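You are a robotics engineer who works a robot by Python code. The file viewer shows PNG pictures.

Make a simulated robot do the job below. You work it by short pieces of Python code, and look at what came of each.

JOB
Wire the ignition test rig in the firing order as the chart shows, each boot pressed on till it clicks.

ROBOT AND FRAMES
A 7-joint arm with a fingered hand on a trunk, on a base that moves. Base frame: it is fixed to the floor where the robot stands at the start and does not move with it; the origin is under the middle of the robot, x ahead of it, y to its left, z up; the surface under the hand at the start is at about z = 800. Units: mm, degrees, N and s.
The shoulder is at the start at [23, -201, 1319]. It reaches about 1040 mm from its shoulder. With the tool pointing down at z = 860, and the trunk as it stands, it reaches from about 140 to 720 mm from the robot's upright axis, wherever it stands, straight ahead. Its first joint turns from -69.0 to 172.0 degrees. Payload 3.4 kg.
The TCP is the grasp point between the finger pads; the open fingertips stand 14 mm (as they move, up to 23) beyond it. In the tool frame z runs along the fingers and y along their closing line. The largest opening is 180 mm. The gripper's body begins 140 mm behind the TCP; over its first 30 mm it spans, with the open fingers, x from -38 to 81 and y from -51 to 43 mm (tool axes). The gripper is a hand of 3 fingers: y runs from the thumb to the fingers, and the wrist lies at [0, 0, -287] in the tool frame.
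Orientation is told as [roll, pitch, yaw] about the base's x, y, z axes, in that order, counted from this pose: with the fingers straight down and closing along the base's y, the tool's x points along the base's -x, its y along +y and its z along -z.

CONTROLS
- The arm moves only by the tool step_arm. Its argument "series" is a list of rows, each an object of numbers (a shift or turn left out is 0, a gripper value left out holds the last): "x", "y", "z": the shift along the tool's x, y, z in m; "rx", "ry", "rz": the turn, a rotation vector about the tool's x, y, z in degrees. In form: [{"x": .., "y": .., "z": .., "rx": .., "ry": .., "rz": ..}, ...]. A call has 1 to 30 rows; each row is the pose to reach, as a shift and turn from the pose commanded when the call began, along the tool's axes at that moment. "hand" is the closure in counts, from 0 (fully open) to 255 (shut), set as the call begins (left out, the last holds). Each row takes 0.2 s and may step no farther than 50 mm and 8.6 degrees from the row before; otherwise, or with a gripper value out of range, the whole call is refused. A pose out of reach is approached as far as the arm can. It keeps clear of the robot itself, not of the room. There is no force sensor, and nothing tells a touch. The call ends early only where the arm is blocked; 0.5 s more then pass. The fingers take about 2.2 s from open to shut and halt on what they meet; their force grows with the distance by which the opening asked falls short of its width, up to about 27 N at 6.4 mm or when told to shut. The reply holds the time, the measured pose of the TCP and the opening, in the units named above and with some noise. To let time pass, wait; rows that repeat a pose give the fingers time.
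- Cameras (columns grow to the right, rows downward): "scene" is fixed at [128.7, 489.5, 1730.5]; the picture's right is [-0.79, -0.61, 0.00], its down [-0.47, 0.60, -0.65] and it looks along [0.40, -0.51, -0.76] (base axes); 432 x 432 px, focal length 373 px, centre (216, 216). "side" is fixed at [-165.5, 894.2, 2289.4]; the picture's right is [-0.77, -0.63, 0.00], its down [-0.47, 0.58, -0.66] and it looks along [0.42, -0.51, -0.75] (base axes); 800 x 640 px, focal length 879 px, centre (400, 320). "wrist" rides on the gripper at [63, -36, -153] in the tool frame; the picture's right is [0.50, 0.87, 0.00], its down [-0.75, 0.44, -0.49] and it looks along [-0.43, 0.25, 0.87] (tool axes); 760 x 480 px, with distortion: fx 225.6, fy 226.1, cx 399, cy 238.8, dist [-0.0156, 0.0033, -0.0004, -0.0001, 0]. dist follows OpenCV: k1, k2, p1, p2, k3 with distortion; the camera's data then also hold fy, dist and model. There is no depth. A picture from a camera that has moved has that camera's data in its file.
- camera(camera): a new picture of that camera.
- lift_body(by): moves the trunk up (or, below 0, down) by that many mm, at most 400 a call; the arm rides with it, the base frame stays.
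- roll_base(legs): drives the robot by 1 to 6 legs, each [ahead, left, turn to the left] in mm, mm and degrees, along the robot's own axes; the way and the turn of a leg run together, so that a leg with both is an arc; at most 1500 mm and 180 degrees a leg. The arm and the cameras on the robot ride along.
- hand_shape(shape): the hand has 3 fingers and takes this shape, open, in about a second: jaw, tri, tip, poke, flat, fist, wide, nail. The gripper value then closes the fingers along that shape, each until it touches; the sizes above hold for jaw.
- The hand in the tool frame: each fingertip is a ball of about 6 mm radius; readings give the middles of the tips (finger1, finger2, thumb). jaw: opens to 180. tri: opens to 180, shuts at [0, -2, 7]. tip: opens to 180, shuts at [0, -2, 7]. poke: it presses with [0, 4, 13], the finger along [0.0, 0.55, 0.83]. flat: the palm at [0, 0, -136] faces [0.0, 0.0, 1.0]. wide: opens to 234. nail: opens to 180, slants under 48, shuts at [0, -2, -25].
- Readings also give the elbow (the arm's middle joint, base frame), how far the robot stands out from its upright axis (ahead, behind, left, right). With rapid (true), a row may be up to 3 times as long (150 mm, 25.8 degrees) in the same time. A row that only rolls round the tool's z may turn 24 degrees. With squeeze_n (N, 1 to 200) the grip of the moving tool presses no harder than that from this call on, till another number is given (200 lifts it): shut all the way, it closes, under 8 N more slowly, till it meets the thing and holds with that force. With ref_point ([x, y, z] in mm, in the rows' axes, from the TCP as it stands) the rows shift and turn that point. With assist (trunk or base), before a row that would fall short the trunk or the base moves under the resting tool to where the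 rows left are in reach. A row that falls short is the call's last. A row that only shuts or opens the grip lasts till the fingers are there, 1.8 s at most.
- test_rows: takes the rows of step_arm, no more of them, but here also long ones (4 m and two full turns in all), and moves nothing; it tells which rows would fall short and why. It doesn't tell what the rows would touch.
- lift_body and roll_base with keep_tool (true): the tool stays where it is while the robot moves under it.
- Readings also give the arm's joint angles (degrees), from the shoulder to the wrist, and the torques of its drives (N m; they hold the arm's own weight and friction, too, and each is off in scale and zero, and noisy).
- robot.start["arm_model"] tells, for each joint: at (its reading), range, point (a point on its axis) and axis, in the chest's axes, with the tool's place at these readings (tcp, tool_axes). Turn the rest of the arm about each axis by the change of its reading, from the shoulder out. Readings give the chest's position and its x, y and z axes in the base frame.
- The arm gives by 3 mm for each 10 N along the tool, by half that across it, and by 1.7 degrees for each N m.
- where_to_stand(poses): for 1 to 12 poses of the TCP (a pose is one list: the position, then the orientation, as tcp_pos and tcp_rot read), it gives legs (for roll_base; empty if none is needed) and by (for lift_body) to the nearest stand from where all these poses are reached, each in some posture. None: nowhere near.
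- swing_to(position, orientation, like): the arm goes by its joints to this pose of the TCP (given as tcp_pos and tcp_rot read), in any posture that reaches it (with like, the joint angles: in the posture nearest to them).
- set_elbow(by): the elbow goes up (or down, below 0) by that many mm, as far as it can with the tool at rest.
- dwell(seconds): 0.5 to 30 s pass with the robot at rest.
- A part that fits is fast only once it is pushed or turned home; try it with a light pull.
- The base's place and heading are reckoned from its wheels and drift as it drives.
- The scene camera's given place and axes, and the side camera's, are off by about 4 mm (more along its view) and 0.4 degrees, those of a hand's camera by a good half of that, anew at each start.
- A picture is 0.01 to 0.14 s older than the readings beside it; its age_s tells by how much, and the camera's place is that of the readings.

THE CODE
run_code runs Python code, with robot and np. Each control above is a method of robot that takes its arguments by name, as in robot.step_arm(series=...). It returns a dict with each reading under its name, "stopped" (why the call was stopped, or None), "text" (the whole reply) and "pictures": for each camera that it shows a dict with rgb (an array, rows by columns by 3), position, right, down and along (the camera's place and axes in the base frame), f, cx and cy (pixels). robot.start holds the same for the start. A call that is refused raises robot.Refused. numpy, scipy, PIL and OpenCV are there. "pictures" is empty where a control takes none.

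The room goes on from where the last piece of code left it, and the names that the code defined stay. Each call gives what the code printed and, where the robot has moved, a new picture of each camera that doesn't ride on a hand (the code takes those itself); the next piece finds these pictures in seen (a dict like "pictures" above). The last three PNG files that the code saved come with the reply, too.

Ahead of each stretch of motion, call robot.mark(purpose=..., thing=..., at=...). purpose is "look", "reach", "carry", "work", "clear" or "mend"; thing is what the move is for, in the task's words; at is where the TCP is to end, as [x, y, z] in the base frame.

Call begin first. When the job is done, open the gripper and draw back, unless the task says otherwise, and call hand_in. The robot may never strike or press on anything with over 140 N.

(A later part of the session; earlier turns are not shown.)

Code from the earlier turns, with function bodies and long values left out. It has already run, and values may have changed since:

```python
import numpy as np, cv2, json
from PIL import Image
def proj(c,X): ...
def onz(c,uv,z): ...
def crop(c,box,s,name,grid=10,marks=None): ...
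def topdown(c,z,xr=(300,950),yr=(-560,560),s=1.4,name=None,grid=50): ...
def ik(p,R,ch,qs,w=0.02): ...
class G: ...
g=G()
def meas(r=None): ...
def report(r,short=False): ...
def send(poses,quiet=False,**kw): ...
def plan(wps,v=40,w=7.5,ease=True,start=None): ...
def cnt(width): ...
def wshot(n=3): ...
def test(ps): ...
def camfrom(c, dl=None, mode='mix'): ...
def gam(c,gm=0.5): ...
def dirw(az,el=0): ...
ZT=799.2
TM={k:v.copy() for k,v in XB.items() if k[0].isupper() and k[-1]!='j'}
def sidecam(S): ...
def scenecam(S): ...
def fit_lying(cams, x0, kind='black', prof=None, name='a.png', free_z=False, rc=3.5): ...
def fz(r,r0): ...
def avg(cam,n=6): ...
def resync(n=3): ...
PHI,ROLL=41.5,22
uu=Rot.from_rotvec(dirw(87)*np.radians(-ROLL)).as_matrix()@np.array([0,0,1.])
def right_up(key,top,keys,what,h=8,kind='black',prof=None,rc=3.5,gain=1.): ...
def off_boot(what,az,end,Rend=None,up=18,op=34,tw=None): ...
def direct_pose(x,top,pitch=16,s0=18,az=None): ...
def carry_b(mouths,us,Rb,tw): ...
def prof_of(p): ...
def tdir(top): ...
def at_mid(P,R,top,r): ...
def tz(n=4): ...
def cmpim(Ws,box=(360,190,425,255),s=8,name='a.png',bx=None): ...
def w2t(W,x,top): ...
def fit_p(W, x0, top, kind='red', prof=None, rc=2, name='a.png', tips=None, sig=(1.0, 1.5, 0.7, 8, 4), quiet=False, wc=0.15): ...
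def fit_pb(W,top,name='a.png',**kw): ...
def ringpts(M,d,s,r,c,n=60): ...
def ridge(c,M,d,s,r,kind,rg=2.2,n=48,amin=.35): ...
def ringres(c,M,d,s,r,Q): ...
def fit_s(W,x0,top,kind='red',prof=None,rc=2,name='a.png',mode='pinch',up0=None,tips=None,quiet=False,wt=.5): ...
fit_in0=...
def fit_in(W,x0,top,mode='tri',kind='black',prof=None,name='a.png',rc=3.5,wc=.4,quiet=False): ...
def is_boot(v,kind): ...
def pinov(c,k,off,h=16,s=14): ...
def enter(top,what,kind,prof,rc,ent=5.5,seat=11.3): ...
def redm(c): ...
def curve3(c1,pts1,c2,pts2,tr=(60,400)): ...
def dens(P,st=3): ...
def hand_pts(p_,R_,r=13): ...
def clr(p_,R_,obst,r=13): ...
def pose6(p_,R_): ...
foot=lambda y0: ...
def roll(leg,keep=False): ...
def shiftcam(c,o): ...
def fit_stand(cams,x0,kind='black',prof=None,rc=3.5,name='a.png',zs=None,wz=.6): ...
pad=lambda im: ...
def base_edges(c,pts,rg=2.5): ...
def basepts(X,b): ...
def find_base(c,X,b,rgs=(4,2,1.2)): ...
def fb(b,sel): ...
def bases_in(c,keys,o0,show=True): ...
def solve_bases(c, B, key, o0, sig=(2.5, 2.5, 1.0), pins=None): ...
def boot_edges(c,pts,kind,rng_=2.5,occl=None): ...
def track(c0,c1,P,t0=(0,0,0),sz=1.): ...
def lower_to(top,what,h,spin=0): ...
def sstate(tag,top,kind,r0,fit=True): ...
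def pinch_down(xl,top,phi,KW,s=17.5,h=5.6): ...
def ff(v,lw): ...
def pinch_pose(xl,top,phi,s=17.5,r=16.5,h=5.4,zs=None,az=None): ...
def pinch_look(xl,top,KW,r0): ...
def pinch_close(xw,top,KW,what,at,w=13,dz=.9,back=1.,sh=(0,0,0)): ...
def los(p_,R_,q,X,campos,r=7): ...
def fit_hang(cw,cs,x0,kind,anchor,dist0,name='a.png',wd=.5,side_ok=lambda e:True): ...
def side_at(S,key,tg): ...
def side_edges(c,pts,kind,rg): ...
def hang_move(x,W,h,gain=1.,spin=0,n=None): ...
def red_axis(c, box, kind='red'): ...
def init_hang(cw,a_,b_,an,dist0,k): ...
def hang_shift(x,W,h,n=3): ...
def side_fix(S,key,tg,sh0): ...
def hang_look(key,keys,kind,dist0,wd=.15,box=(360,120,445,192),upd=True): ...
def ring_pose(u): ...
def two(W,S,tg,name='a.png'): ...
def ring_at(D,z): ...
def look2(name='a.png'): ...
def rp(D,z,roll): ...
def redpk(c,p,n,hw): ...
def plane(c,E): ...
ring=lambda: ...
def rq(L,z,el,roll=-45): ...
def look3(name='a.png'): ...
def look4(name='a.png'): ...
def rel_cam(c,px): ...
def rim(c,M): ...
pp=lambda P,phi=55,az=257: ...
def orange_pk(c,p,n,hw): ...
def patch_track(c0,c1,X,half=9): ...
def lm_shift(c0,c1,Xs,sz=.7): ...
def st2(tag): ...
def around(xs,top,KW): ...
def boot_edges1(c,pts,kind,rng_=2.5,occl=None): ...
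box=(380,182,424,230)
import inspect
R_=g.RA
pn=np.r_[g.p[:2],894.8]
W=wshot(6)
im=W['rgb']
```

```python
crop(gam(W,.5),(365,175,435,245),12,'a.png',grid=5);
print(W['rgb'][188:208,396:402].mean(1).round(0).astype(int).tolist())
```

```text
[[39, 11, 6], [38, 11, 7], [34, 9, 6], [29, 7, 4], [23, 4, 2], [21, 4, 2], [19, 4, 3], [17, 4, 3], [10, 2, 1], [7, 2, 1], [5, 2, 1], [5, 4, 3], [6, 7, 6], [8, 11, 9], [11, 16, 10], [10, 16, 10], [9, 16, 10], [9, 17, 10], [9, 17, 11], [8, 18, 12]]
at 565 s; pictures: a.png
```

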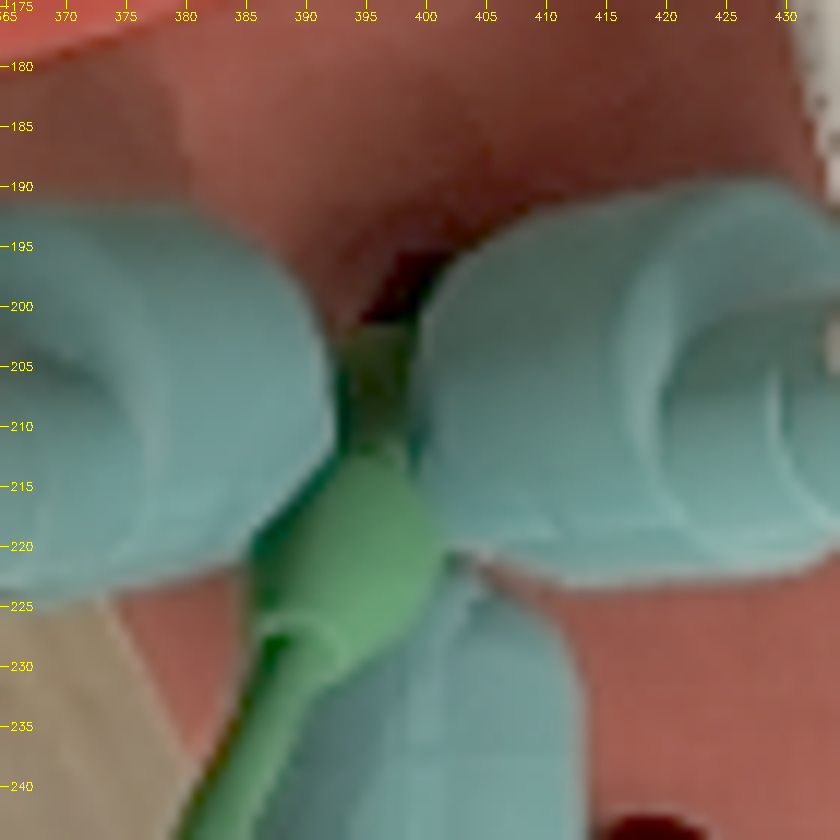

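```python
g.done.append('PTS')
R_=g.RA; p_=g.pn+[0,0,1]; h=dirw(192)
end=np.array([610,305,1010.])
robot.mark(purpose="clear",thing="green POINTS wire boot",at=list(end))
send([(p_,R_),(p_,R_)],hand=cnt(25),squeeze_n=8,quiet=True)
ps=plan([(p_+h*5+[0,0,13],R_),(p_+h*30+[0,0,38],R_),(p_+h*80+[0,0,70],R_),(end,R_)],32,8)
test(ps)
send(ps)
W=wshot(2); Image.fromarray(W['rgb']).save('a.png')
```

```text
every row is in reach
fingertips at the last pose, as now bent (base frame): [[600.0, 303.0, 999.0], [614.0, 317.0, 1007.0], [621.0, 293.0, 1007.0]]
t 568.0 pos [ 610.2  302.3 1009.1] err [ 0.2 -2.7 -0.9] rot [-0.4 -0.1 -0. ] w 24.0 stop None
  q [115.1, 72.6, -115.1, 111.5, -92.7, 61.0, 89.1] tau [16.05, -8.86, 9.85, 1.14, 1.07, -0.29, 0.04] elbow [228.7, 29.5, 1305.7] tips [[15.8, 9.8, 8.2], [-15.8, 9.9, 7.7], [0.2, -18.9, 8.5]] chest [82.5, 585.4, 1262.7]
at 568 s; pictures: scene, side, a.png
```

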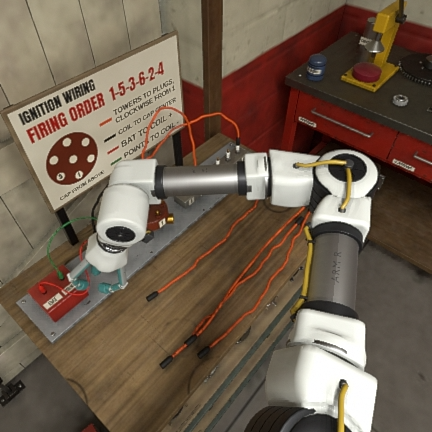

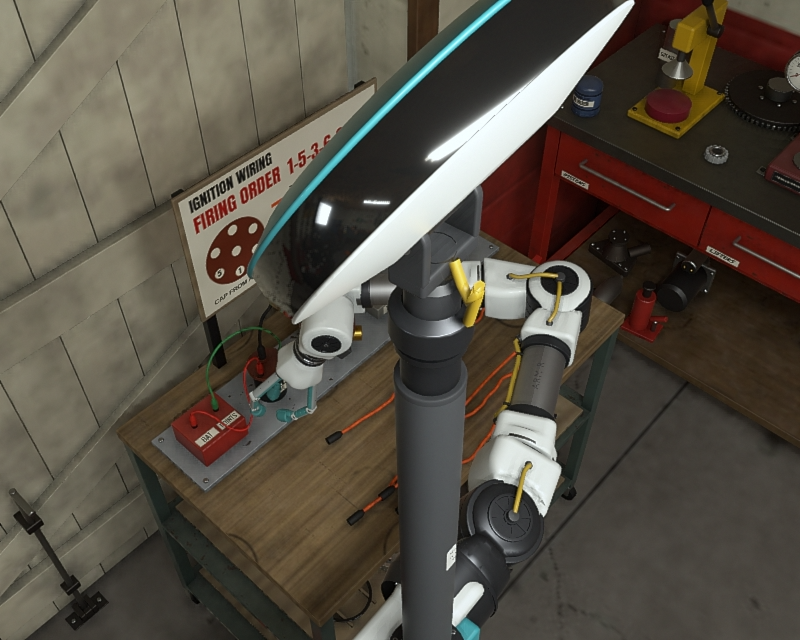

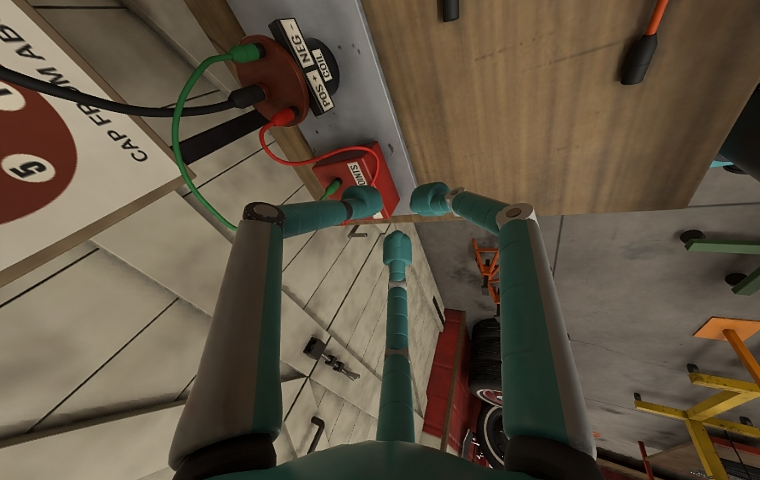

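```python
Sd=avg('side',6); Sc=avg('scene',8); g.Sd,g.Sc=Sd,Sc
topdown(scenecam(Sc),ZT+6,(300,900),(-520,460),1.3,'a.png')
topdown(sidecam(Sd),ZT+6,(300,900),(-520,460),1.3,'b.png');
```

```text
at 568 s; pictures: a.png, b.png
```

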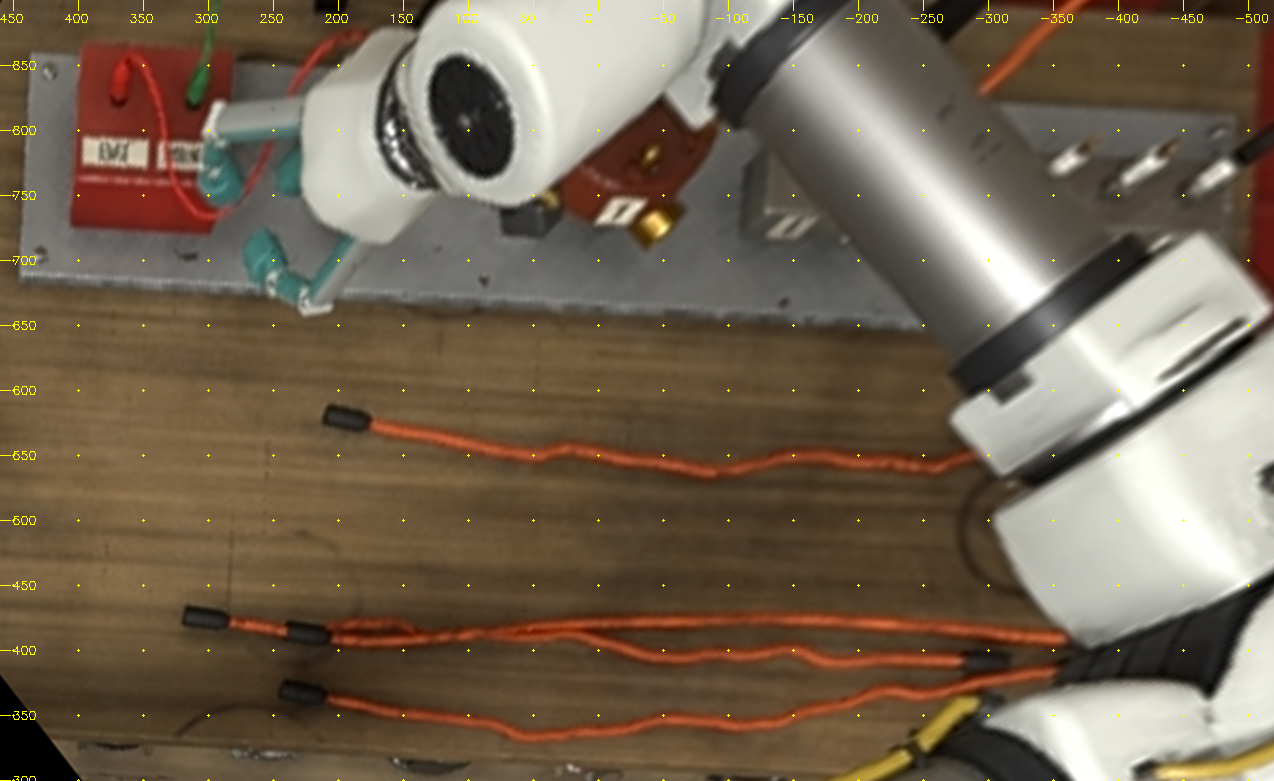

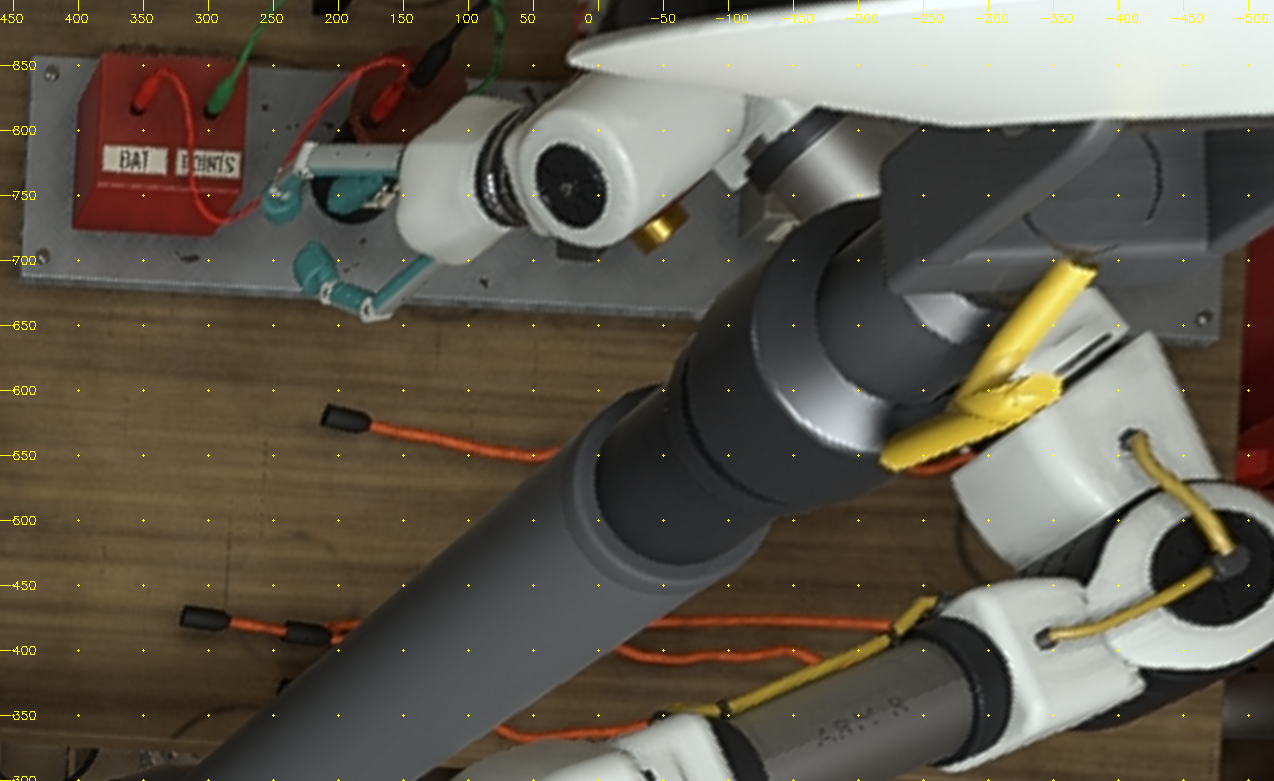

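```python
print(len(g.log))
last=None
for i,(p,R,r) in enumerate(g.log):
    t=r.get('time',r.get('t'))
    if i<175:
        z=R[:,2]
        print(i,t,np.round(p).astype(int),'zaz',round(np.degrees(np.arctan2(z[1],z[0]))),'el',round(np.degrees(np.arcsin(-z[2]))),'w',r['gripper_width'],np.round(r['joint angles']).astype(int).tolist(),np.round(r['robot x, y, heading']).astype(int).tolist())
```

```text
1  940] zaz 70 el 66 w 12.0 [71, 42, -75, 61, -84, 70, 8] [46, -3, 0]
86 157.2 [ 741 -192  926] zaz 101 el 70 w 12.5 [75, 30, -78, 39, -82, 83, 3] [46, -3, 0]
87 159.1 [ 742 -193  922] zaz 101 el 70 w 11.9 [75, 30, -78, 39, -82, 83, 3] [46, -3, 0]
88 160.1 [ 742 -193  914] zaz 101 el 70 w 12.5 [74, 30, -78, 38, -82, 83, 2] [46, -3, 0]
89 161.5 [ 742 -193  895] zaz 101 el 70 w 13.1 [74, 28, -78, 35, -82, 82, 0] [46, -3, 0]
90 162.8 [ 742 -193  910] zaz 101 el 70 w 12.4 [74, 29, -78, 36, -82, 82, 1] [46, -3, 0]
91 163.8 [ 742 -193  908] zaz 101 el 70 w 37.3 [74, 29, -78, 37, -82, 82, 1] [46, -3, 0]
92 165.7 [ 655 -222  985] zaz 104 el 62 w 36.1 [72, 47, -73, 64, -76, 87, -5] [46, -3, 0]
93 169.3 [593 236 862] zaz 109 el 40 w 24.0 [55, 4, -69, 45, -75, 66, -88] [46, -3, 0]
94 170.8 [580 275 819] zaz 110 el 40 w 24.0 [53, -4, -70, 32, -74, 64, -96] [46, -3, 0]
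95 172.6 [580 275 816] zaz 110 el 40 w 13.4 [53, -4, -70, 32, -74, 64, -96] [46, -3, 0]
96 175.2 [669 220 832] zaz 69 el 37 w 12.5 [49, 14, -72, 62, -93, 31, -74] [46, -3, 0]
97 175.8 [670 220 829] zaz 69 el 37 w 12.6 [49, 14, -72, 61, -92, 31, -75] [46, -3, 0]
98 177.4 [674 220 820] zaz 69 el 37 w 16.1 [48, 13, -71, 59, -91, 31, -78] [46, -3, 0]
99 179.4 [665 220 842] zaz 69 el 37 w 15.7 [50, 15, -73, 64, -94, 31, -71] [46, -3, 0]
100 183.3 [768 -18 968] zaz -33 el 66 w 0.0 [89, 9, -97, 58, -112, 80, -100] [46, -3, 0]
101 187.1 [616 163 862] zaz 62 el 40 w 23.9 [52, 27, -77, 87, -118, 33, -8] [46, -3, 0]
102 188.4 [636 200 818] zaz 61 el 40 w 24.5 [51, 19, -79, 75, -117, 29, -11] [46, -3, 0]
103 190.1 [636 200 815] zaz 61 el 40 w 17.5 [51, 19, -79, 75, -117, 28, -11] [46, -3, 0]
104 191.5 [636 200 825] zaz 61 el 40 w 16.6 [52, 19, -78, 76, -118, 30, -10] [46, -3, 0]
105 193.9 [669 225 831] zaz 69 el 37 w 16.6 [52, 14, -78, 61, -88, 28, -74] [46, -3, 0]
106 194.6 [670 225 827] zaz 69 el 37 w 16.5 [52, 14, -78, 60, -88, 28, -75] [46, -3, 0]
107 196.1 [675 225 817] zaz 69 el 37 w 18.4 [50, 13, -77, 58, -86, 28, -78] [46, -3, 0]
108 198.1 [666 225 839] zaz 69 el 37 w 17.4 [53, 15, -79, 63, -90, 28, -70] [46, -3, 0]
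109 206.2 [672 222 832] zaz 68 el 40 w 16.0 [55, 14, -81, 62, -92, 29, -66] [46, -3, 0]
110 207.1 [672 222 829] zaz 68 el 40 w 16.8 [55, 14, -81, 61, -92, 29, -67] [46, -3, 0]
111 208.7 [672 223 821] zaz 68 el 40 w 20.6 [54, 13, -80, 60, -91, 29, -68] [46, -3, 0]
112 209.9 [672 223 818] zaz 68 el 40 w 20.2 [54, 13, -80, 60, -91, 29, -69] [46, -3, 0]
113 210.7 [672 223 815] zaz 68 el 40 w 21.0 [53, 13, -80, 60, -90, 28, -70] [46, -3, 0]
114 211.7 [672 223 816] zaz 68 el 40 w 20.9 [53, 13, -80, 60, -90, 28, -70] [46, -3, 0]
115 213.2 [663 223 837] zaz 68 el 40 w 19.3 [56, 15, -82, 64, -94, 29, -62] [46, -3, 0]
116 216.9 [770 -21 966] zaz -68 el 70 w 17.1 [89, -4, -102, 29, -100, 87, -110] [46, -3, 0]
117 218.4 [769 -20 947] zaz -70 el 74 w 16.2 [87, -3, -101, 28, -99, 85, -112] [46, -3, 0]
118 220.0 [770 -20 939] zaz -77 el 79 w 16.2 [86, -3, -98, 24, -96, 84, -118] [46, -3, 0]
119 220.8 [770 -20 932] zaz -77 el 79 w 16.3 [85, -3, -98, 23, -96, 84, -118] [46, -3, 0]
120 221.6 [768 -20 940] zaz -77 el 79 w 16.0 [86, -3, -98, 24, -96, 85, -117] [46, -3, 0]
121 223.5 [769 -17 940] zaz -100 el 78 w 15.9 [84, -12, -89, 3, -104, 87, -129] [46, -3, 0]
122 224.5 [769 -17 932] zaz -100 el 78 w 15.9 [84, -12, -89, 4, -104, 86, -128] [46, -3, 0]
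123 225.5 [769 -17 929] zaz -100 el 78 w 15.9 [83, -13, -77, 3, -116, 86, -129] [46, -3, 0]
124 228.2 [768 -20 947] zaz -95 el 84 w 15.5 [80, 2, -74, 29, -114, 90, -70] [46, -3, 0]
125 229.9 [768 -20 942] zaz -90 el 85 w 15.5 [81, -1, -74, 24, -114, 90, -73] [46, -3, 0]
126 230.6 [768 -20 934] zaz -90 el 85 w 15.6 [80, -1, -74, 22, -114, 89, -74] [46, -3, 0]
127 232.1 [770 -20 916] zaz -90 el 85 w 16.2 [80, -4, -74, 17, -115, 87, -76] [46, -3, 0]
128 233.7 [770 -20 930] zaz -90 el 85 w 15.2 [80, -2, -74, 20, -114, 88, -75] [46, -3, 0]
129 234.7 [769 -20 927] zaz -90 el 85 w 29.8 [80, -2, -74, 21, -114, 88, -74] [46, -3, 0]
130 237.3 [690  25 995] zaz 47 el 87 w 34.1 [78, 13, -71, 60, -108, 94, -49] [46, -3, 0]
131 239.5 [621 -82 864] zaz 72 el 43 w 24.6 [36, 47, -52, 84, -83, 51, -63] [46, -3, 0]
132 240.8 [634 -44 818] zaz 71 el 43 w 24.5 [35, 40, -54, 78, -86, 47, -63] [46, -3, 0]
133 242.6 [634 -44 816] zaz 71 el 43 w 15.9 [35, 40, -54, 77, -86, 47, -63] [46, -3, 0]
134 245.2 [655 -57 832] zaz 68 el 40 w 15.9 [35, 40, -51, 76, -84, 47, -93] [46, -3, 0]
135 245.8 [656 -58 829] zaz 68 el 40 w 15.6 [34, 40, -51, 75, -84, 46, -93] [46, -3, 0]
136 247.5 [658 -55 819] zaz 68 el 40 w 18.0 [34, 39, -51, 74, -83, 46, -95] [46, -3, 0]
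137 248.3 [658 -55 816] zaz 68 el 40 w 19.5 [34, 38, -51, 74, -83, 46, -95] [46, -3, 0]
138 249.4 [658 -55 818] zaz 68 el 40 w 18.1 [34, 38, -51, 73, -83, 46, -95] [46, -3, 0]
139 250.6 [649 -55 840] zaz 68 el 40 w 16.6 [34, 41, -51, 78, -85, 46, -91] [46, -3, 0]
140 254.5 [748  17 968] zaz -55 el 66 w 16.7 [83, -1, -85, 45, -122, 93, -102] [46, -3, 0]
141 257.4 [746  23 951] zaz -66 el 54 w 15.1 [82, -15, -91, 26, -129, 95, -107] [46, -3, 0]
142 259.1 [745  21 946] zaz -68 el 58 w 14.9 [82, -14, -89, 27, -127, 94, -109] [46, -3, 0]
143 260.2 [745  21 939] zaz -68 el 58 w 12.0 [82, -14, -90, 26, -127, 94, -109] [46, -3, 0]
144 261.4 [742  22 944] zaz -68 el 58 w 8.3 [82, -13, -90, 28, -127, 95, -108] [46, -3, 0]
145 263.4 [742  22 936] zaz -68 el 58 w 6.8 [81, -13, -90, 27, -127, 94, -108] [46, -3, 0]
146 264.3 [744  23 934] zaz -68 el 58 w 6.3 [81, -14, -90, 26, -127, 94, -109] [46, -3, 0]
147 265.8 [744  23 917] zaz -68 el 58 w 6.2 [80, -16, -90, 22, -128, 92, -110] [46, -3, 0]
148 266.9 [744  23 930] zaz -68 el 58 w 5.3 [80, -15, -90, 24, -127, 93, -109] [46, -3, 0]
149 269.6 [747  21 942] zaz -30 el 81 w 15.7 [79, 6, -79, 46, -114, 86, -113] [46, -3, 0]
150 272.6 [714 -85 921] zaz 35 el 70 w 22.4 [68, 35, -72, 78, -111, 71, -112] [46, -3, 0]
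151 273.7 [724 -76 886] zaz 35 el 70 w 22.4 [66, 32, -73, 74, -112, 68, -114] [46, -3, 0]
152 274.9 [724 -76 886] zaz 35 el 70 w 0.1 [66, 32, -73, 74, -112, 68, -114] [46, -3, 0]
153 277.0 [702 -82 942] zaz 35 el 70 w 0.1 [69, 36, -72, 82, -111, 73, -110] [46, -3, 0]
154 280.4 [563 -90 820] zaz 20 el 86 w 0.1 [63, 35, -82, 90, -114, 79, -113] [46, -3, 0]
155 282.7 [563 -90 865] zaz 20 el 86 w 27.8 [67, 36, -81, 93, -112, 83, -112] [46, -3, 0]
156 286.0 [569 -24 856] zaz 82 el 41 w 24.3 [37, 45, -59, 86, -79, 51, -69] [46, -3, 0]
157 287.6 [574  10 818] zaz 82 el 41 w 24.5 [36, 39, -61, 80, -81, 48, -71] [46, -3, 0]
158 289.8 [574  10 815] zaz 82 el 41 w 13.4 [36, 39, -61, 80, -81, 48, -71] [46, -3, 0]
159 292.4 [656 -52 832] zaz 68 el 40 w 13.4 [37, 41, -56, 76, -81, 44, -93] [46, -3, 0]
160 292.8 [655 -52 828] zaz 68 el 40 w 13.5 [37, 40, -56, 76, -81, 44, -93] [46, -3, 0]
161 294.4 [657 -51 818] zaz 68 el 40 w 18.3 [36, 40, -55, 74, -80, 44, -95] [46, -3, 0]
162 295.6 [657 -51 820] zaz 68 el 40 w 18.7 [36, 40, -55, 74, -80, 44, -95] [46, -3, 0]
163 297.1 [648 -50 843] zaz 68 el 40 w 16.4 [37, 42, -56, 79, -82, 44, -90] [46, -3, 0]
164 298.4 [660 -54 828] zaz 69 el 38 w 16.2 [35, 39, -53, 73, -77, 45, -100] [46, -3, 0]
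165 299.0 [660 -54 825] zaz 69 el 38 w 15.3 [35, 39, -53, 73, -77, 44, -100] [46, -3, 0]
166 300.7 [660 -50 818] zaz 69 el 38 w 18.1 [34, 38, -53, 72, -76, 44, -101] [46, -3, 0]
167 301.4 [660 -50 815] zaz 69 el 38 w 19.7 [34, 38, -53, 72, -76, 44, -102] [46, -3, 0]
168 302.9 [650 -50 842] zaz 69 el 38 w 16.5 [35, 41, -54, 77, -78, 44, -96] [46, -3, 0]
169 307.2 [659 -52 827] zaz 69 el 38 w 16.7 [35, 39, -53, 73, -77, 44, -100] [46, -3, 0]
170 308.2 [659 -53 826] zaz 69 el 38 w 16.8 [35, 39, -53, 73, -77, 44, -100] [46, -3, 0]
171 310.1 [659 -52 821] zaz 87 el 41 w 20.3 [43, 32, -56, 56, -73, 64, -117] [46, -3, 0]
172 311.3 [659 -52 822] zaz 87 el 41 w 18.5 [44, 32, -56, 56, -73, 64, -117] [46, -3, 0]
173 312.5 [653 -52 846] zaz 87 el 41 w 18.1 [44, 35, -56, 62, -74, 64, -113] [46, -3, 0]
174 317.0 [747  22 967] zaz -71 el 57 w 16.7 [84, -16, -93, 21, -121, 95, -108] [46, -3, 0]
at 568 s; pictures: none, as the robot has not moved
```

```python
def pl(i):
    p,R,r=g.log[i]; z=R[:,2]; az=lambda v:round(np.degrees(np.arctan2(v[1],v[0])))
    print(i,np.round(p).astype(int),'zaz',az(z),'el',round(np.degrees(np.arcsin(-z[2]))),'th',az(R@tdir(0)),'w',r['gripper_width'],np.round(r['joint angles']).astype(int).tolist(),np.round(r['robot x, y, heading']).astype(int).tolist())
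for i in list(range(46,87,1))+list(range(174,205)): pl(i)
print(PHI,ROLL,uu)
```

```text
46 [670 218 828] zaz 69 el 37 th 110 w 11.3 [42, 3, -46, 48, -105, 44, -90] [-4, 1, 0]
47 [673 218 819] zaz 69 el 37 th 110 w 15.2 [42, 2, -45, 46, -103, 44, -92] [-4, 1, 0]
48 [672 218 821] zaz 69 el 37 th 110 w 16.5 [42, 2, -45, 46, -103, 44, -92] [-4, 1, 0]
49 [664 214 851] zaz 69 el 37 th 110 w 15.1 [43, 6, -47, 54, -106, 46, -84] [-4, 1, 0]
50 [654 199 876] zaz 69 el 37 th 110 w 15.1 [42, 9, -46, 62, -109, 48, -78] [-4, 1, 0]
51 [ 700    3 1000] zaz 0 el 62 th -164 w 14.2 [78, 20, -75, 79, -128, 82, -138] [-4, 1, 0]
52 [789  22 971] zaz -5 el 68 th -163 w 13.8 [80, 4, -73, 40, -123, 75, -160] [-4, 1, 0]
53 [789  21 945] zaz -5 el 68 th -163 w 13.9 [78, 3, -74, 38, -124, 73, -159] [-4, 1, 0]
54 [789  21 941] zaz -5 el 68 th -163 w 14.2 [78, 3, -74, 38, -124, 72, -159] [-4, 1, 0]
55 [789  21 937] zaz -5 el 68 th -163 w 14.1 [78, 3, -74, 38, -124, 72, -159] [-4, 1, 0]
56 [789  21 934] zaz -5 el 68 th -163 w 14.2 [78, 3, -74, 38, -124, 72, -160] [-4, 1, 0]
57 [789  21 931] zaz -5 el 68 th -163 w 14.2 [78, 3, -74, 38, -124, 72, -159] [-4, 1, 0]
58 [789  21 929] zaz -5 el 68 th -163 w 14.5 [78, 3, -74, 38, -124, 71, -159] [-4, 1, 0]
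59 [789  21 926] zaz -5 el 68 th -163 w 14.6 [77, 2, -74, 37, -124, 71, -160] [-4, 1, 0]
60 [789  21 924] zaz -5 el 68 th -163 w 14.6 [77, 2, -74, 37, -124, 71, -160] [-4, 1, 0]
61 [789  21 921] zaz -5 el 68 th -163 w 14.6 [77, 2, -74, 37, -124, 71, -160] [-4, 1, 0]
62 [789  21 937] zaz -5 el 68 th -163 w 13.6 [78, 3, -74, 37, -124, 72, -160] [-4, 1, 0]
63 [789  21 934] zaz -5 el 68 th -163 w 37.4 [78, 3, -74, 38, -124, 72, -159] [-4, 1, 0]
64 [ 764   21 1054] zaz -5 el 68 th -163 w 36.9 [84, 8, -71, 51, -122, 84, -155] [-4, 1, 0]
65 [ 544 -277  915] zaz -164 el 57 th -37 w 23.9 [79, 37, -95, 61, -87, 107, 57] [46, -3, 0]
66 [ 535 -296  862] zaz -169 el 47 th -56 w 23.9 [73, 28, -98, 40, -87, 111, 61] [46, -3, 0]
67 [ 538 -294  820] zaz -164 el 46 th -51 w 23.9 [70, 23, -100, 32, -89, 108, 54] [46, -3, 0]
68 [ 538 -294  819] zaz -164 el 46 th -51 w 15.9 [70, 23, -100, 32, -89, 108, 54] [46, -3, 0]
69 [ 538 -294  851] zaz -164 el 46 th -51 w 15.7 [73, 26, -100, 38, -89, 110, 57] [46, -3, 0]
70 [ 724 -414  941] zaz 55 el 67 th -7 w 15.8 [72, 57, -78, 54, -75, 69, -4] [46, -3, 0]
71 [ 726 -415  917] zaz 55 el 67 th -7 w 15.2 [70, 56, -78, 51, -75, 68, -6] [46, -3, 0]
72 [ 726 -415  910] zaz 55 el 67 th -7 w 15.3 [69, 55, -78, 51, -75, 67, -6] [46, -3, 0]
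73 [ 726 -415  891] zaz 55 el 67 th -7 w 16.6 [68, 54, -78, 49, -74, 66, -8] [46, -3, 0]
74 [ 726 -415  905] zaz 55 el 67 th -7 w 15.7 [69, 54, -78, 50, -75, 67, -7] [46, -3, 0]
75 [ 726 -415  908] zaz 55 el 67 th -7 w 15.0 [69, 55, -78, 50, -75, 67, -6] [46, -3, 0]
76 [ 726 -415  903] zaz 55 el 67 th -7 w 28.7 [69, 55, -78, 50, -75, 67, -7] [46, -3, 0]
77 [ 684 -439  963] zaz 49 el 74 th -1 w 37.3 [76, 62, -81, 63, -82, 73, -2] [46, -3, 0]
78 [ 662 -273  871] zaz -72 el 40 th 39 w 23.1 [80, 23, -109, 75, -132, 99, 12] [46, -3, 0]
79 [ 664 -282  830] zaz -72 el 40 th 38 w 23.1 [77, 22, -110, 71, -134, 95, 13] [46, -3, 0]
80 [ 664 -282  827] zaz -72 el 40 th 38 w 13.7 [76, 21, -110, 70, -134, 95, 13] [46, -3, 0]
81 [ 644 -276  831] zaz -75 el 37 th 16 w 13.4 [76, 20, -110, 71, -135, 100, 45] [46, -3, 0]
82 [ 646 -276  828] zaz -75 el 37 th 16 w 13.4 [75, 20, -110, 70, -135, 100, 44] [46, -3, 0]
83 [ 651 -276  817] zaz -75 el 37 th 16 w 16.5 [74, 19, -110, 68, -136, 99, 44] [46, -3, 0]
84 [ 642 -276  839] zaz -75 el 37 th 16 w 13.1 [76, 21, -109, 73, -134, 101, 45] [46, -3, 0]
85 [ 739 -191  940] zaz 70 el 66 th 3 w 12.0 [71, 42, -75, 61, -84, 70, 8] [46, -3, 0]
86 [ 741 -192  926] zaz 101 el 70 th 3 w 12.5 [75, 30, -78, 39, -82, 83, 3] [46, -3, 0]
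174 [747  22 967] zaz -71 el 57 th 151 w 16.7 [84, -16, -93, 21, -121, 95, -108] [46, -3, 0]
175 [746  24 952] zaz -66 el 52 th 162 w 16.4 [83, -16, -97, 25, -124, 94, -111] [46, -3, 0]
176 [746  24 946] zaz -65 el 53 th 161 w 16.1 [83, -16, -98, 26, -124, 94, -110] [46, -3, 0]
177 [746  24 937] zaz -65 el 53 th 161 w 16.2 [82, -17, -98, 24, -125, 93, -111] [46, -3, 0]
178 [746  24 920] zaz -65 el 53 th 161 w 16.7 [81, -18, -98, 21, -125, 91, -112] [46, -3, 0]
179 [746  24 932] zaz -65 el 53 th 161 w 16.0 [81, -17, -98, 24, -124, 92, -111] [46, -3, 0]
180 [746  24 926] zaz -65 el 53 th 161 w 36.7 [81, -17, -98, 23, -125, 91, -111] [46, -3, 0]
181 [ 640   30 1010] zaz -50 el 75 th 119 w 34.1 [84, 11, -82, 74, -112, 100, -59] [46, -3, 0]
182 [ 641 -205  871] zaz -115 el 80 th 4 w 24.1 [70, 54, -76, 44, -106, 82, -15] [67, 385, -1]
183 [ 638 -203  825] zaz -116 el 79 th 3 w 24.6 [66, 51, -76, 40, -107, 78, -14] [67, 385, -1]
184 [ 638 -203  825] zaz -116 el 79 th 3 w 13.8 [66, 51, -76, 40, -107, 78, -14] [67, 385, -1]
185 [ 634 -203  845] zaz -116 el 79 th 3 w 13.9 [68, 54, -76, 44, -107, 80, -13] [67, 385, -1]
186 [765 191 975] zaz -52 el 76 th -113 w 13.6 [77, 26, -70, 62, -121, 94, 142] [67, 385, -1]
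187 [767 189 954] zaz -61 el 81 th -112 w 13.6 [76, 24, -69, 54, -118, 93, 136] [67, 385, -1]
188 [767 189 950] zaz -63 el 83 th -112 w 13.6 [76, 24, -69, 53, -118, 93, 136] [67, 385, -1]
189 [767 189 941] zaz -63 el 83 th -112 w 13.1 [75, 24, -69, 52, -118, 92, 136] [67, 385, -1]
190 [767 189 924] zaz -63 el 83 th -112 w 13.6 [74, 24, -69, 51, -118, 91, 135] [67, 385, -1]
191 [767 189 939] zaz -63 el 83 th -112 w 12.7 [75, 24, -69, 52, -118, 92, 136] [67, 385, -1]
192 [767 189 934] zaz -63 el 83 th -112 w 36.4 [74, 24, -69, 52, -118, 91, 136] [67, 385, -1]
193 [ 680  215 1005] zaz -73 el 78 th -95 w 35.4 [78, 31, -71, 77, -114, 104, 135] [67, 385, -1]
194 [608  41 859] zaz -87 el 40 th 23 w 19.8 [82, 28, -116, 77, -122, 100, 24] [67, 385, -1]
195 [611  -3 817] zaz -87 el 40 th 23 w 19.8 [79, 30, -117, 73, -125, 94, 22] [67, 385, -1]
196 [611  -3 815] zaz -87 el 40 th 23 w 7.5 [79, 30, -117, 73, -126, 94, 22] [67, 385, -1]
197 [611   0 839] zaz -87 el 40 th 23 w 6.4 [81, 31, -117, 76, -125, 96, 22] [67, 385, -1]
198 [610  -2 818] zaz -87 el 46 th 25 w 6.6 [80, 34, -115, 76, -123, 90, 20] [67, 385, -1]
199 [611  -4 820] zaz -87 el 46 th 25 w 20.7 [80, 34, -115, 76, -123, 90, 20] [67, 385, -1]
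200 [609  -3 817] zaz -87 el 46 th 25 w 21.2 [80, 34, -115, 76, -123, 90, 20] [67, 385, -1]
201 [609  -3 815] zaz -87 el 46 th 25 w 19.7 [80, 34, -115, 76, -124, 90, 20] [67, 385, -1]
202 [609  -3 815] zaz -87 el 46 th 25 w 15.5 [80, 34, -115, 75, -124, 90, 20] [67, 385, -1]
203 [609   9 855] zaz -87 el 58 th 29 w 13.9 [86, 42, -112, 83, -116, 86, 14] [67, 385, -1]
204 [733 220 970] zaz -18 el 43 th -86 w 13.7 [76, 39, -87, 104, -149, 82, 146] [67, 385, -1]
41.5 22 [-0.37409321  0.01960539  0.92718385]
at 568 s; pictures: none, as the robot has not moved
```

```python
robot.mark(purpose="reach",thing="orange plug lead: boot for tower 4",at=[570,135,865])
r=robot.lift_body(by=65,keep_tool=True); g.last=r; print(r['stopped']); report(r)
roll([-15,-590,0],keep=True)
resync()
print(g.p,meas()[0])
```

```text
None
t 569.4 pos [ 609.7  303.4 1008.5] err [-0.3 -1.6 -1.5] rot [-0.4 -0.  -0. ] w 24.0 stop None
  q [108.5, 70.7, -118.7, 109.9, -97.5, 53.1, 90.9] tau [15.92, -6.8, 9.78, 1.66, 0.9, -0.33, 0.12] elbow [236.9, 33.7, 1360.4] tips [[15.8, 9.8, 8.2], [-15.8, 9.9, 7.7], [0.2, -18.9, 8.5]] chest [76.5, 586.1, 1326.5]
None [41.3  0.2 -1.5]
t 581.9 pos [ 609.2  296.3 1010.3] err [-0.8 -8.7  0.3] rot [-0.2  0.  -0.5] w 24.0 stop None
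  q [96.0, -14.2, -103.8, 63.9, -101.2, 65.7, 132.9] tau [26.17, 1.81, 8.66, 0.54, 0.63, -0.28, 0.12] elbow [426.8, -85.1, 1357.0] tips [[15.8, 9.8, 8.2], [-15.8, 9.9, 7.7], [0.2, -18.9, 8.5]] chest [49.2, 0.1, 1328.9]
resync [-0.5  3.6  0.3]
[ 608.92615745  298.09197067 1009.63123017] [ 609.2  296.3 1010.3]
at 582 s; pictures: scene, side
```

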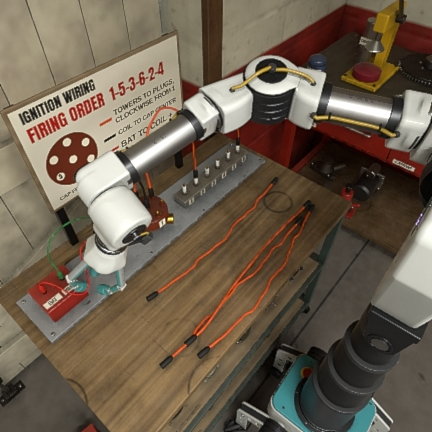

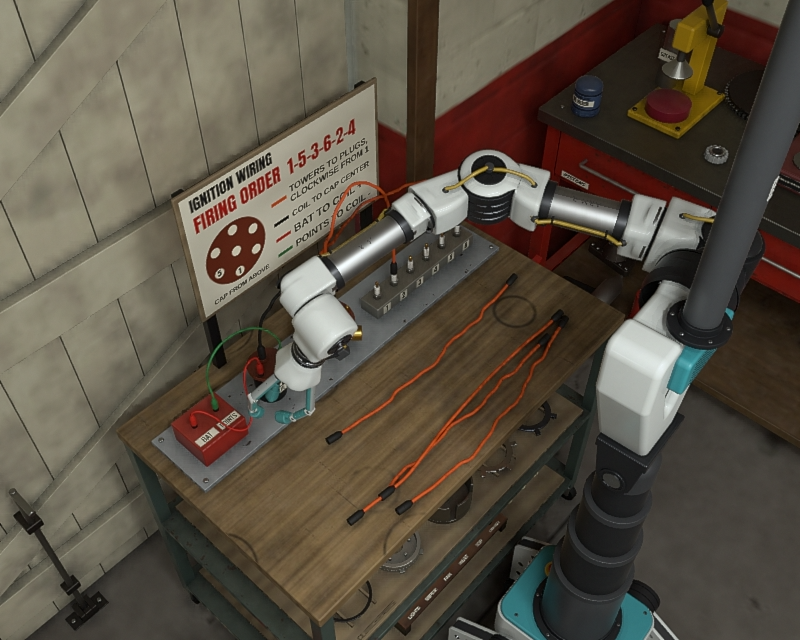

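```python
Sd=avg('side',6); Sc=avg('scene',8); g.Sd,g.Sc=Sd,Sc
topdown(sidecam(Sd),ZT+6,(300,800),(-520,400),1.5,'a.png')
W=wshot(3); g.W0=W; Image.fromarray(gam(W,.8)['rgb']).save('b.png')
```

```text
at 582 s; pictures: a.png, b.png
```

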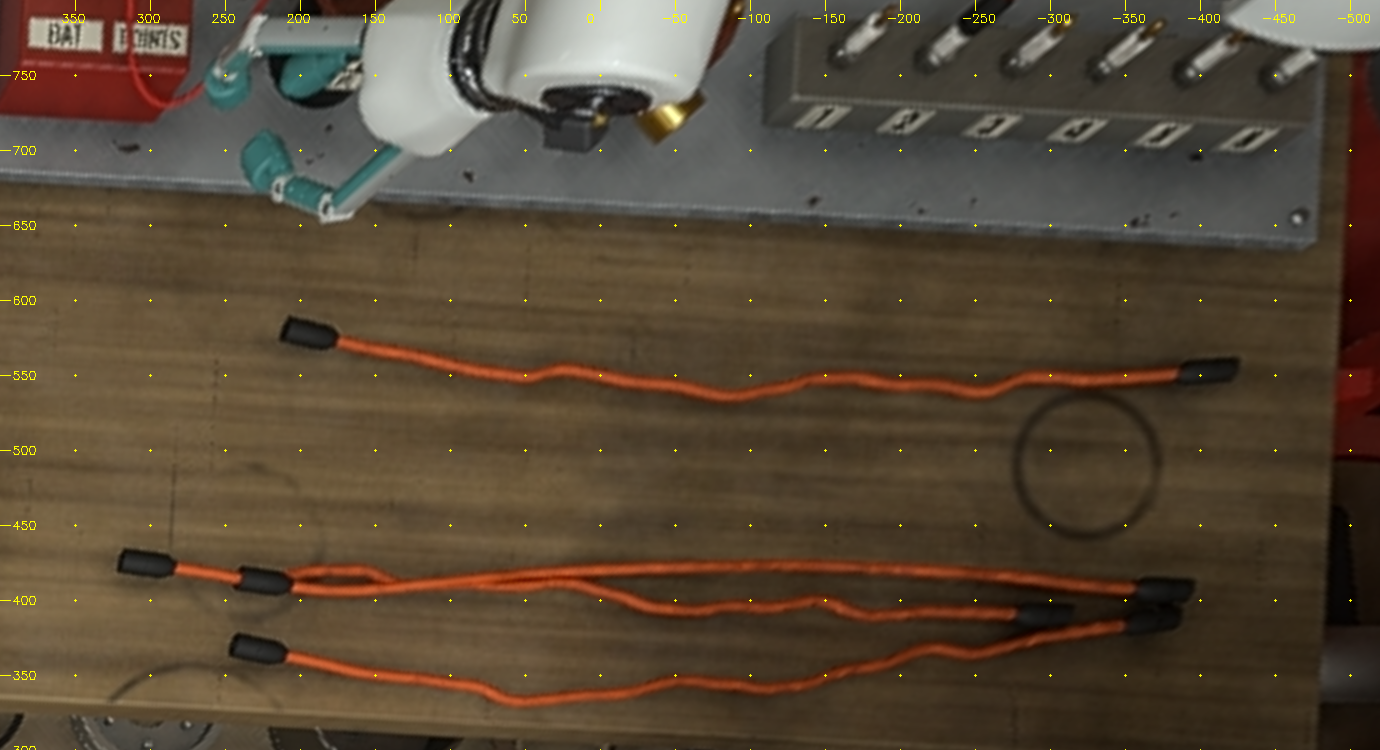

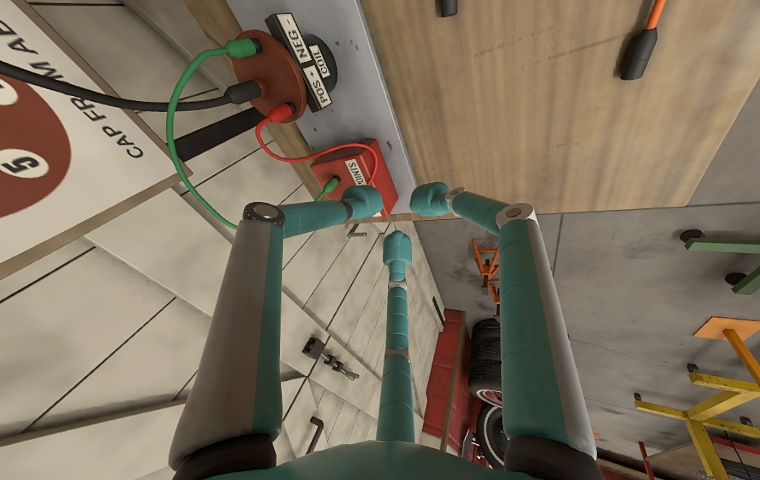

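```python
print([k for k in vars(g)])
print({k:np.round(v,1).tolist() for k,v in TM.items()})
print(g.ob['K'][0][::12].round().tolist(),g.ob['K'][1])
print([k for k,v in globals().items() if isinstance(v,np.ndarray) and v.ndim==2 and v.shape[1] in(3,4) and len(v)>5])
xs=fit_lying([sidecam(Sd)],[581,211,ZT+8,79,0],name='a.png')
xw=fit_lying([camfrom(W)],xs,name='b.png')
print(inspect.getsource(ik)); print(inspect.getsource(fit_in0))
```

```text
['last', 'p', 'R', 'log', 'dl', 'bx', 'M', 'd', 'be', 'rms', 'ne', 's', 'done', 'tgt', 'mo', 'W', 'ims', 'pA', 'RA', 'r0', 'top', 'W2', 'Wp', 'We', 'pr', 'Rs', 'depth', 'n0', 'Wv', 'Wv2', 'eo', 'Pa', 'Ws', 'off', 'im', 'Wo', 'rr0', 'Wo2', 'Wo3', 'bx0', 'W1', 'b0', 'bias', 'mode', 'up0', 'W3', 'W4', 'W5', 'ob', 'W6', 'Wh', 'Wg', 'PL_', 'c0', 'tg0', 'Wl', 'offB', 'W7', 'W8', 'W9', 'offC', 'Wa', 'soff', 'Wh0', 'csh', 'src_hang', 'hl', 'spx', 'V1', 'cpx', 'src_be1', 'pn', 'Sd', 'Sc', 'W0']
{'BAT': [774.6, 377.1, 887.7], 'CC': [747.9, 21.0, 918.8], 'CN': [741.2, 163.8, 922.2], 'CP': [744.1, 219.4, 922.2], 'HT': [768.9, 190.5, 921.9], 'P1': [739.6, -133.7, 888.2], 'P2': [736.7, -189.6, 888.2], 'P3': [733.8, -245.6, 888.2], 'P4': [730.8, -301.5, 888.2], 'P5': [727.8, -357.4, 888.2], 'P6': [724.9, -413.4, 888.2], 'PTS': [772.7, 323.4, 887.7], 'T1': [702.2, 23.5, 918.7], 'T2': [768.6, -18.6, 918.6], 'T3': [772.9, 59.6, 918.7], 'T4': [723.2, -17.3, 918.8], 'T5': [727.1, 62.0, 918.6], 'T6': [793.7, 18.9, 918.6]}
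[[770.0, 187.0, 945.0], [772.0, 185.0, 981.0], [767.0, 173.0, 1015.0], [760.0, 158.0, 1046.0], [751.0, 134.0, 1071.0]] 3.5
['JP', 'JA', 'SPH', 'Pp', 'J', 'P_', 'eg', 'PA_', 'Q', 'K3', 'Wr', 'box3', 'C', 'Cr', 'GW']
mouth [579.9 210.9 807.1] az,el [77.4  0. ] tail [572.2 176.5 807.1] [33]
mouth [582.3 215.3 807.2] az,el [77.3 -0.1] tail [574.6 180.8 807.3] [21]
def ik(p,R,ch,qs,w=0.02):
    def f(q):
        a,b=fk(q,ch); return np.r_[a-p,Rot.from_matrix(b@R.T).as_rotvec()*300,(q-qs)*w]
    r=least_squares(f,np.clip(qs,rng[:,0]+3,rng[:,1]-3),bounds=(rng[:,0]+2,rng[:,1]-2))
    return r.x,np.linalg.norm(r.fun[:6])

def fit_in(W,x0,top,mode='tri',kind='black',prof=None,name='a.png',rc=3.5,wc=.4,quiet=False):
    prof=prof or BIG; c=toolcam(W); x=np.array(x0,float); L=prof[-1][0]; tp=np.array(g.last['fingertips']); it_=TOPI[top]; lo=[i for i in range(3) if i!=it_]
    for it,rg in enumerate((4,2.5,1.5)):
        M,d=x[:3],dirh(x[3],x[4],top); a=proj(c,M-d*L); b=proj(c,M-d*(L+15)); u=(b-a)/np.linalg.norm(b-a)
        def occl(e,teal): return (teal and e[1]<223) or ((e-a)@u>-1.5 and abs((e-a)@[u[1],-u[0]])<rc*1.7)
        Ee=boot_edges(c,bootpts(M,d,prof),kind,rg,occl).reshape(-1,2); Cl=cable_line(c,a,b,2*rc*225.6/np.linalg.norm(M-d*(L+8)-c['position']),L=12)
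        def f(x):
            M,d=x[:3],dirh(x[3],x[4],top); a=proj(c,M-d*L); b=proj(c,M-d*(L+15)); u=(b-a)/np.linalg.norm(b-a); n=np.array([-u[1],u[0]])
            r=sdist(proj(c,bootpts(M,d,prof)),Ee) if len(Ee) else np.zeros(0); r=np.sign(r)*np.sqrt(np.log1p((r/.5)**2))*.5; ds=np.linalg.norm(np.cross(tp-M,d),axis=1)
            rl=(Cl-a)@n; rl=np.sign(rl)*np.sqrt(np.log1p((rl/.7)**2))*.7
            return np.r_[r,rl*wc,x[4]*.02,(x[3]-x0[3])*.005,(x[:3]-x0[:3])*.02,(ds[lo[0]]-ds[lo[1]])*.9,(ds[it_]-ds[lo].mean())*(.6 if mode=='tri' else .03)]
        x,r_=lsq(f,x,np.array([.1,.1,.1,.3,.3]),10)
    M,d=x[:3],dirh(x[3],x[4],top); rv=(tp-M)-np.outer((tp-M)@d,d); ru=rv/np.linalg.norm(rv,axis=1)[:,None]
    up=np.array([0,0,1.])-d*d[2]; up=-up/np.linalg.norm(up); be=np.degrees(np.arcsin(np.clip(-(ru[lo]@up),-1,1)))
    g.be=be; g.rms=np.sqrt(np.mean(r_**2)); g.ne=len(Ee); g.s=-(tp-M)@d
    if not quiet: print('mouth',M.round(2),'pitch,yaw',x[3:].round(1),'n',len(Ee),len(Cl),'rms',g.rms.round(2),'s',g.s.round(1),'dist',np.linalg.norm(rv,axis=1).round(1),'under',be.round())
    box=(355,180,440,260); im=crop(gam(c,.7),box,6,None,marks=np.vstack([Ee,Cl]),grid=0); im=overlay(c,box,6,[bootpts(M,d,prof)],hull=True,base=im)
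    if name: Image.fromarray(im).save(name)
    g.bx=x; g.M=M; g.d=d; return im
at 582 s; pictures: a.png, b.png
```

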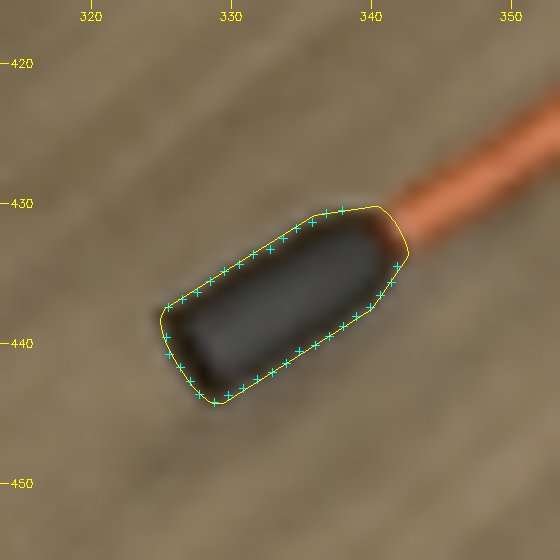

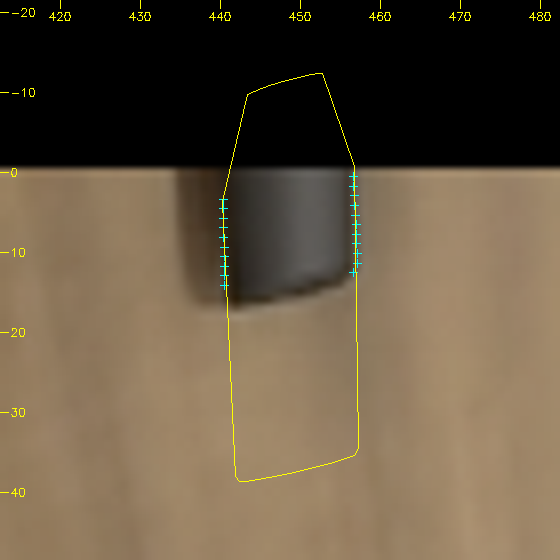

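```python
cw=camfrom(W); cs=sidecam(Sd)
xE=fit_lying([cs],[426,320,ZT+8,84,0],name=None)
print(onz(cw,(449,15),ZT+8), onz(cw,(632,77),ZT+8))
xEw=fit_lying([cw],np.r_[onz(cw,(632,77),ZT+8),84,0],name='a.png')
xBw=fit_lying([cw],np.r_[onz(cw,(449,13),ZT+8),78,0],name='b.png')
pts=[TM[k]+[0,0,0] for k in('CN','CP','HT','PTS','BAT')]
crop(gam(W,.7),(200,0,420,230),4,'c.png',marks=proj(cw,pts),grid=20);
```

```text
mouth [425.9 319.8 807.1] az,el [81.8 -0. ] tail [420.9 284.9 807.2] [38]
[578.51890088 198.642136   807.2       ] [426.65290203 310.74641658 807.2       ]
mouth [428.  310.3 807.6] az,el [79.3 -0.8] tail [421.5 275.6 808.1] [70]
mouth [578.9 199.1 807.2] az,el [76.3  0.4] tail [570.5 164.8 807. ] [35]
at 582 s; pictures: a.png, b.png, c.png
```

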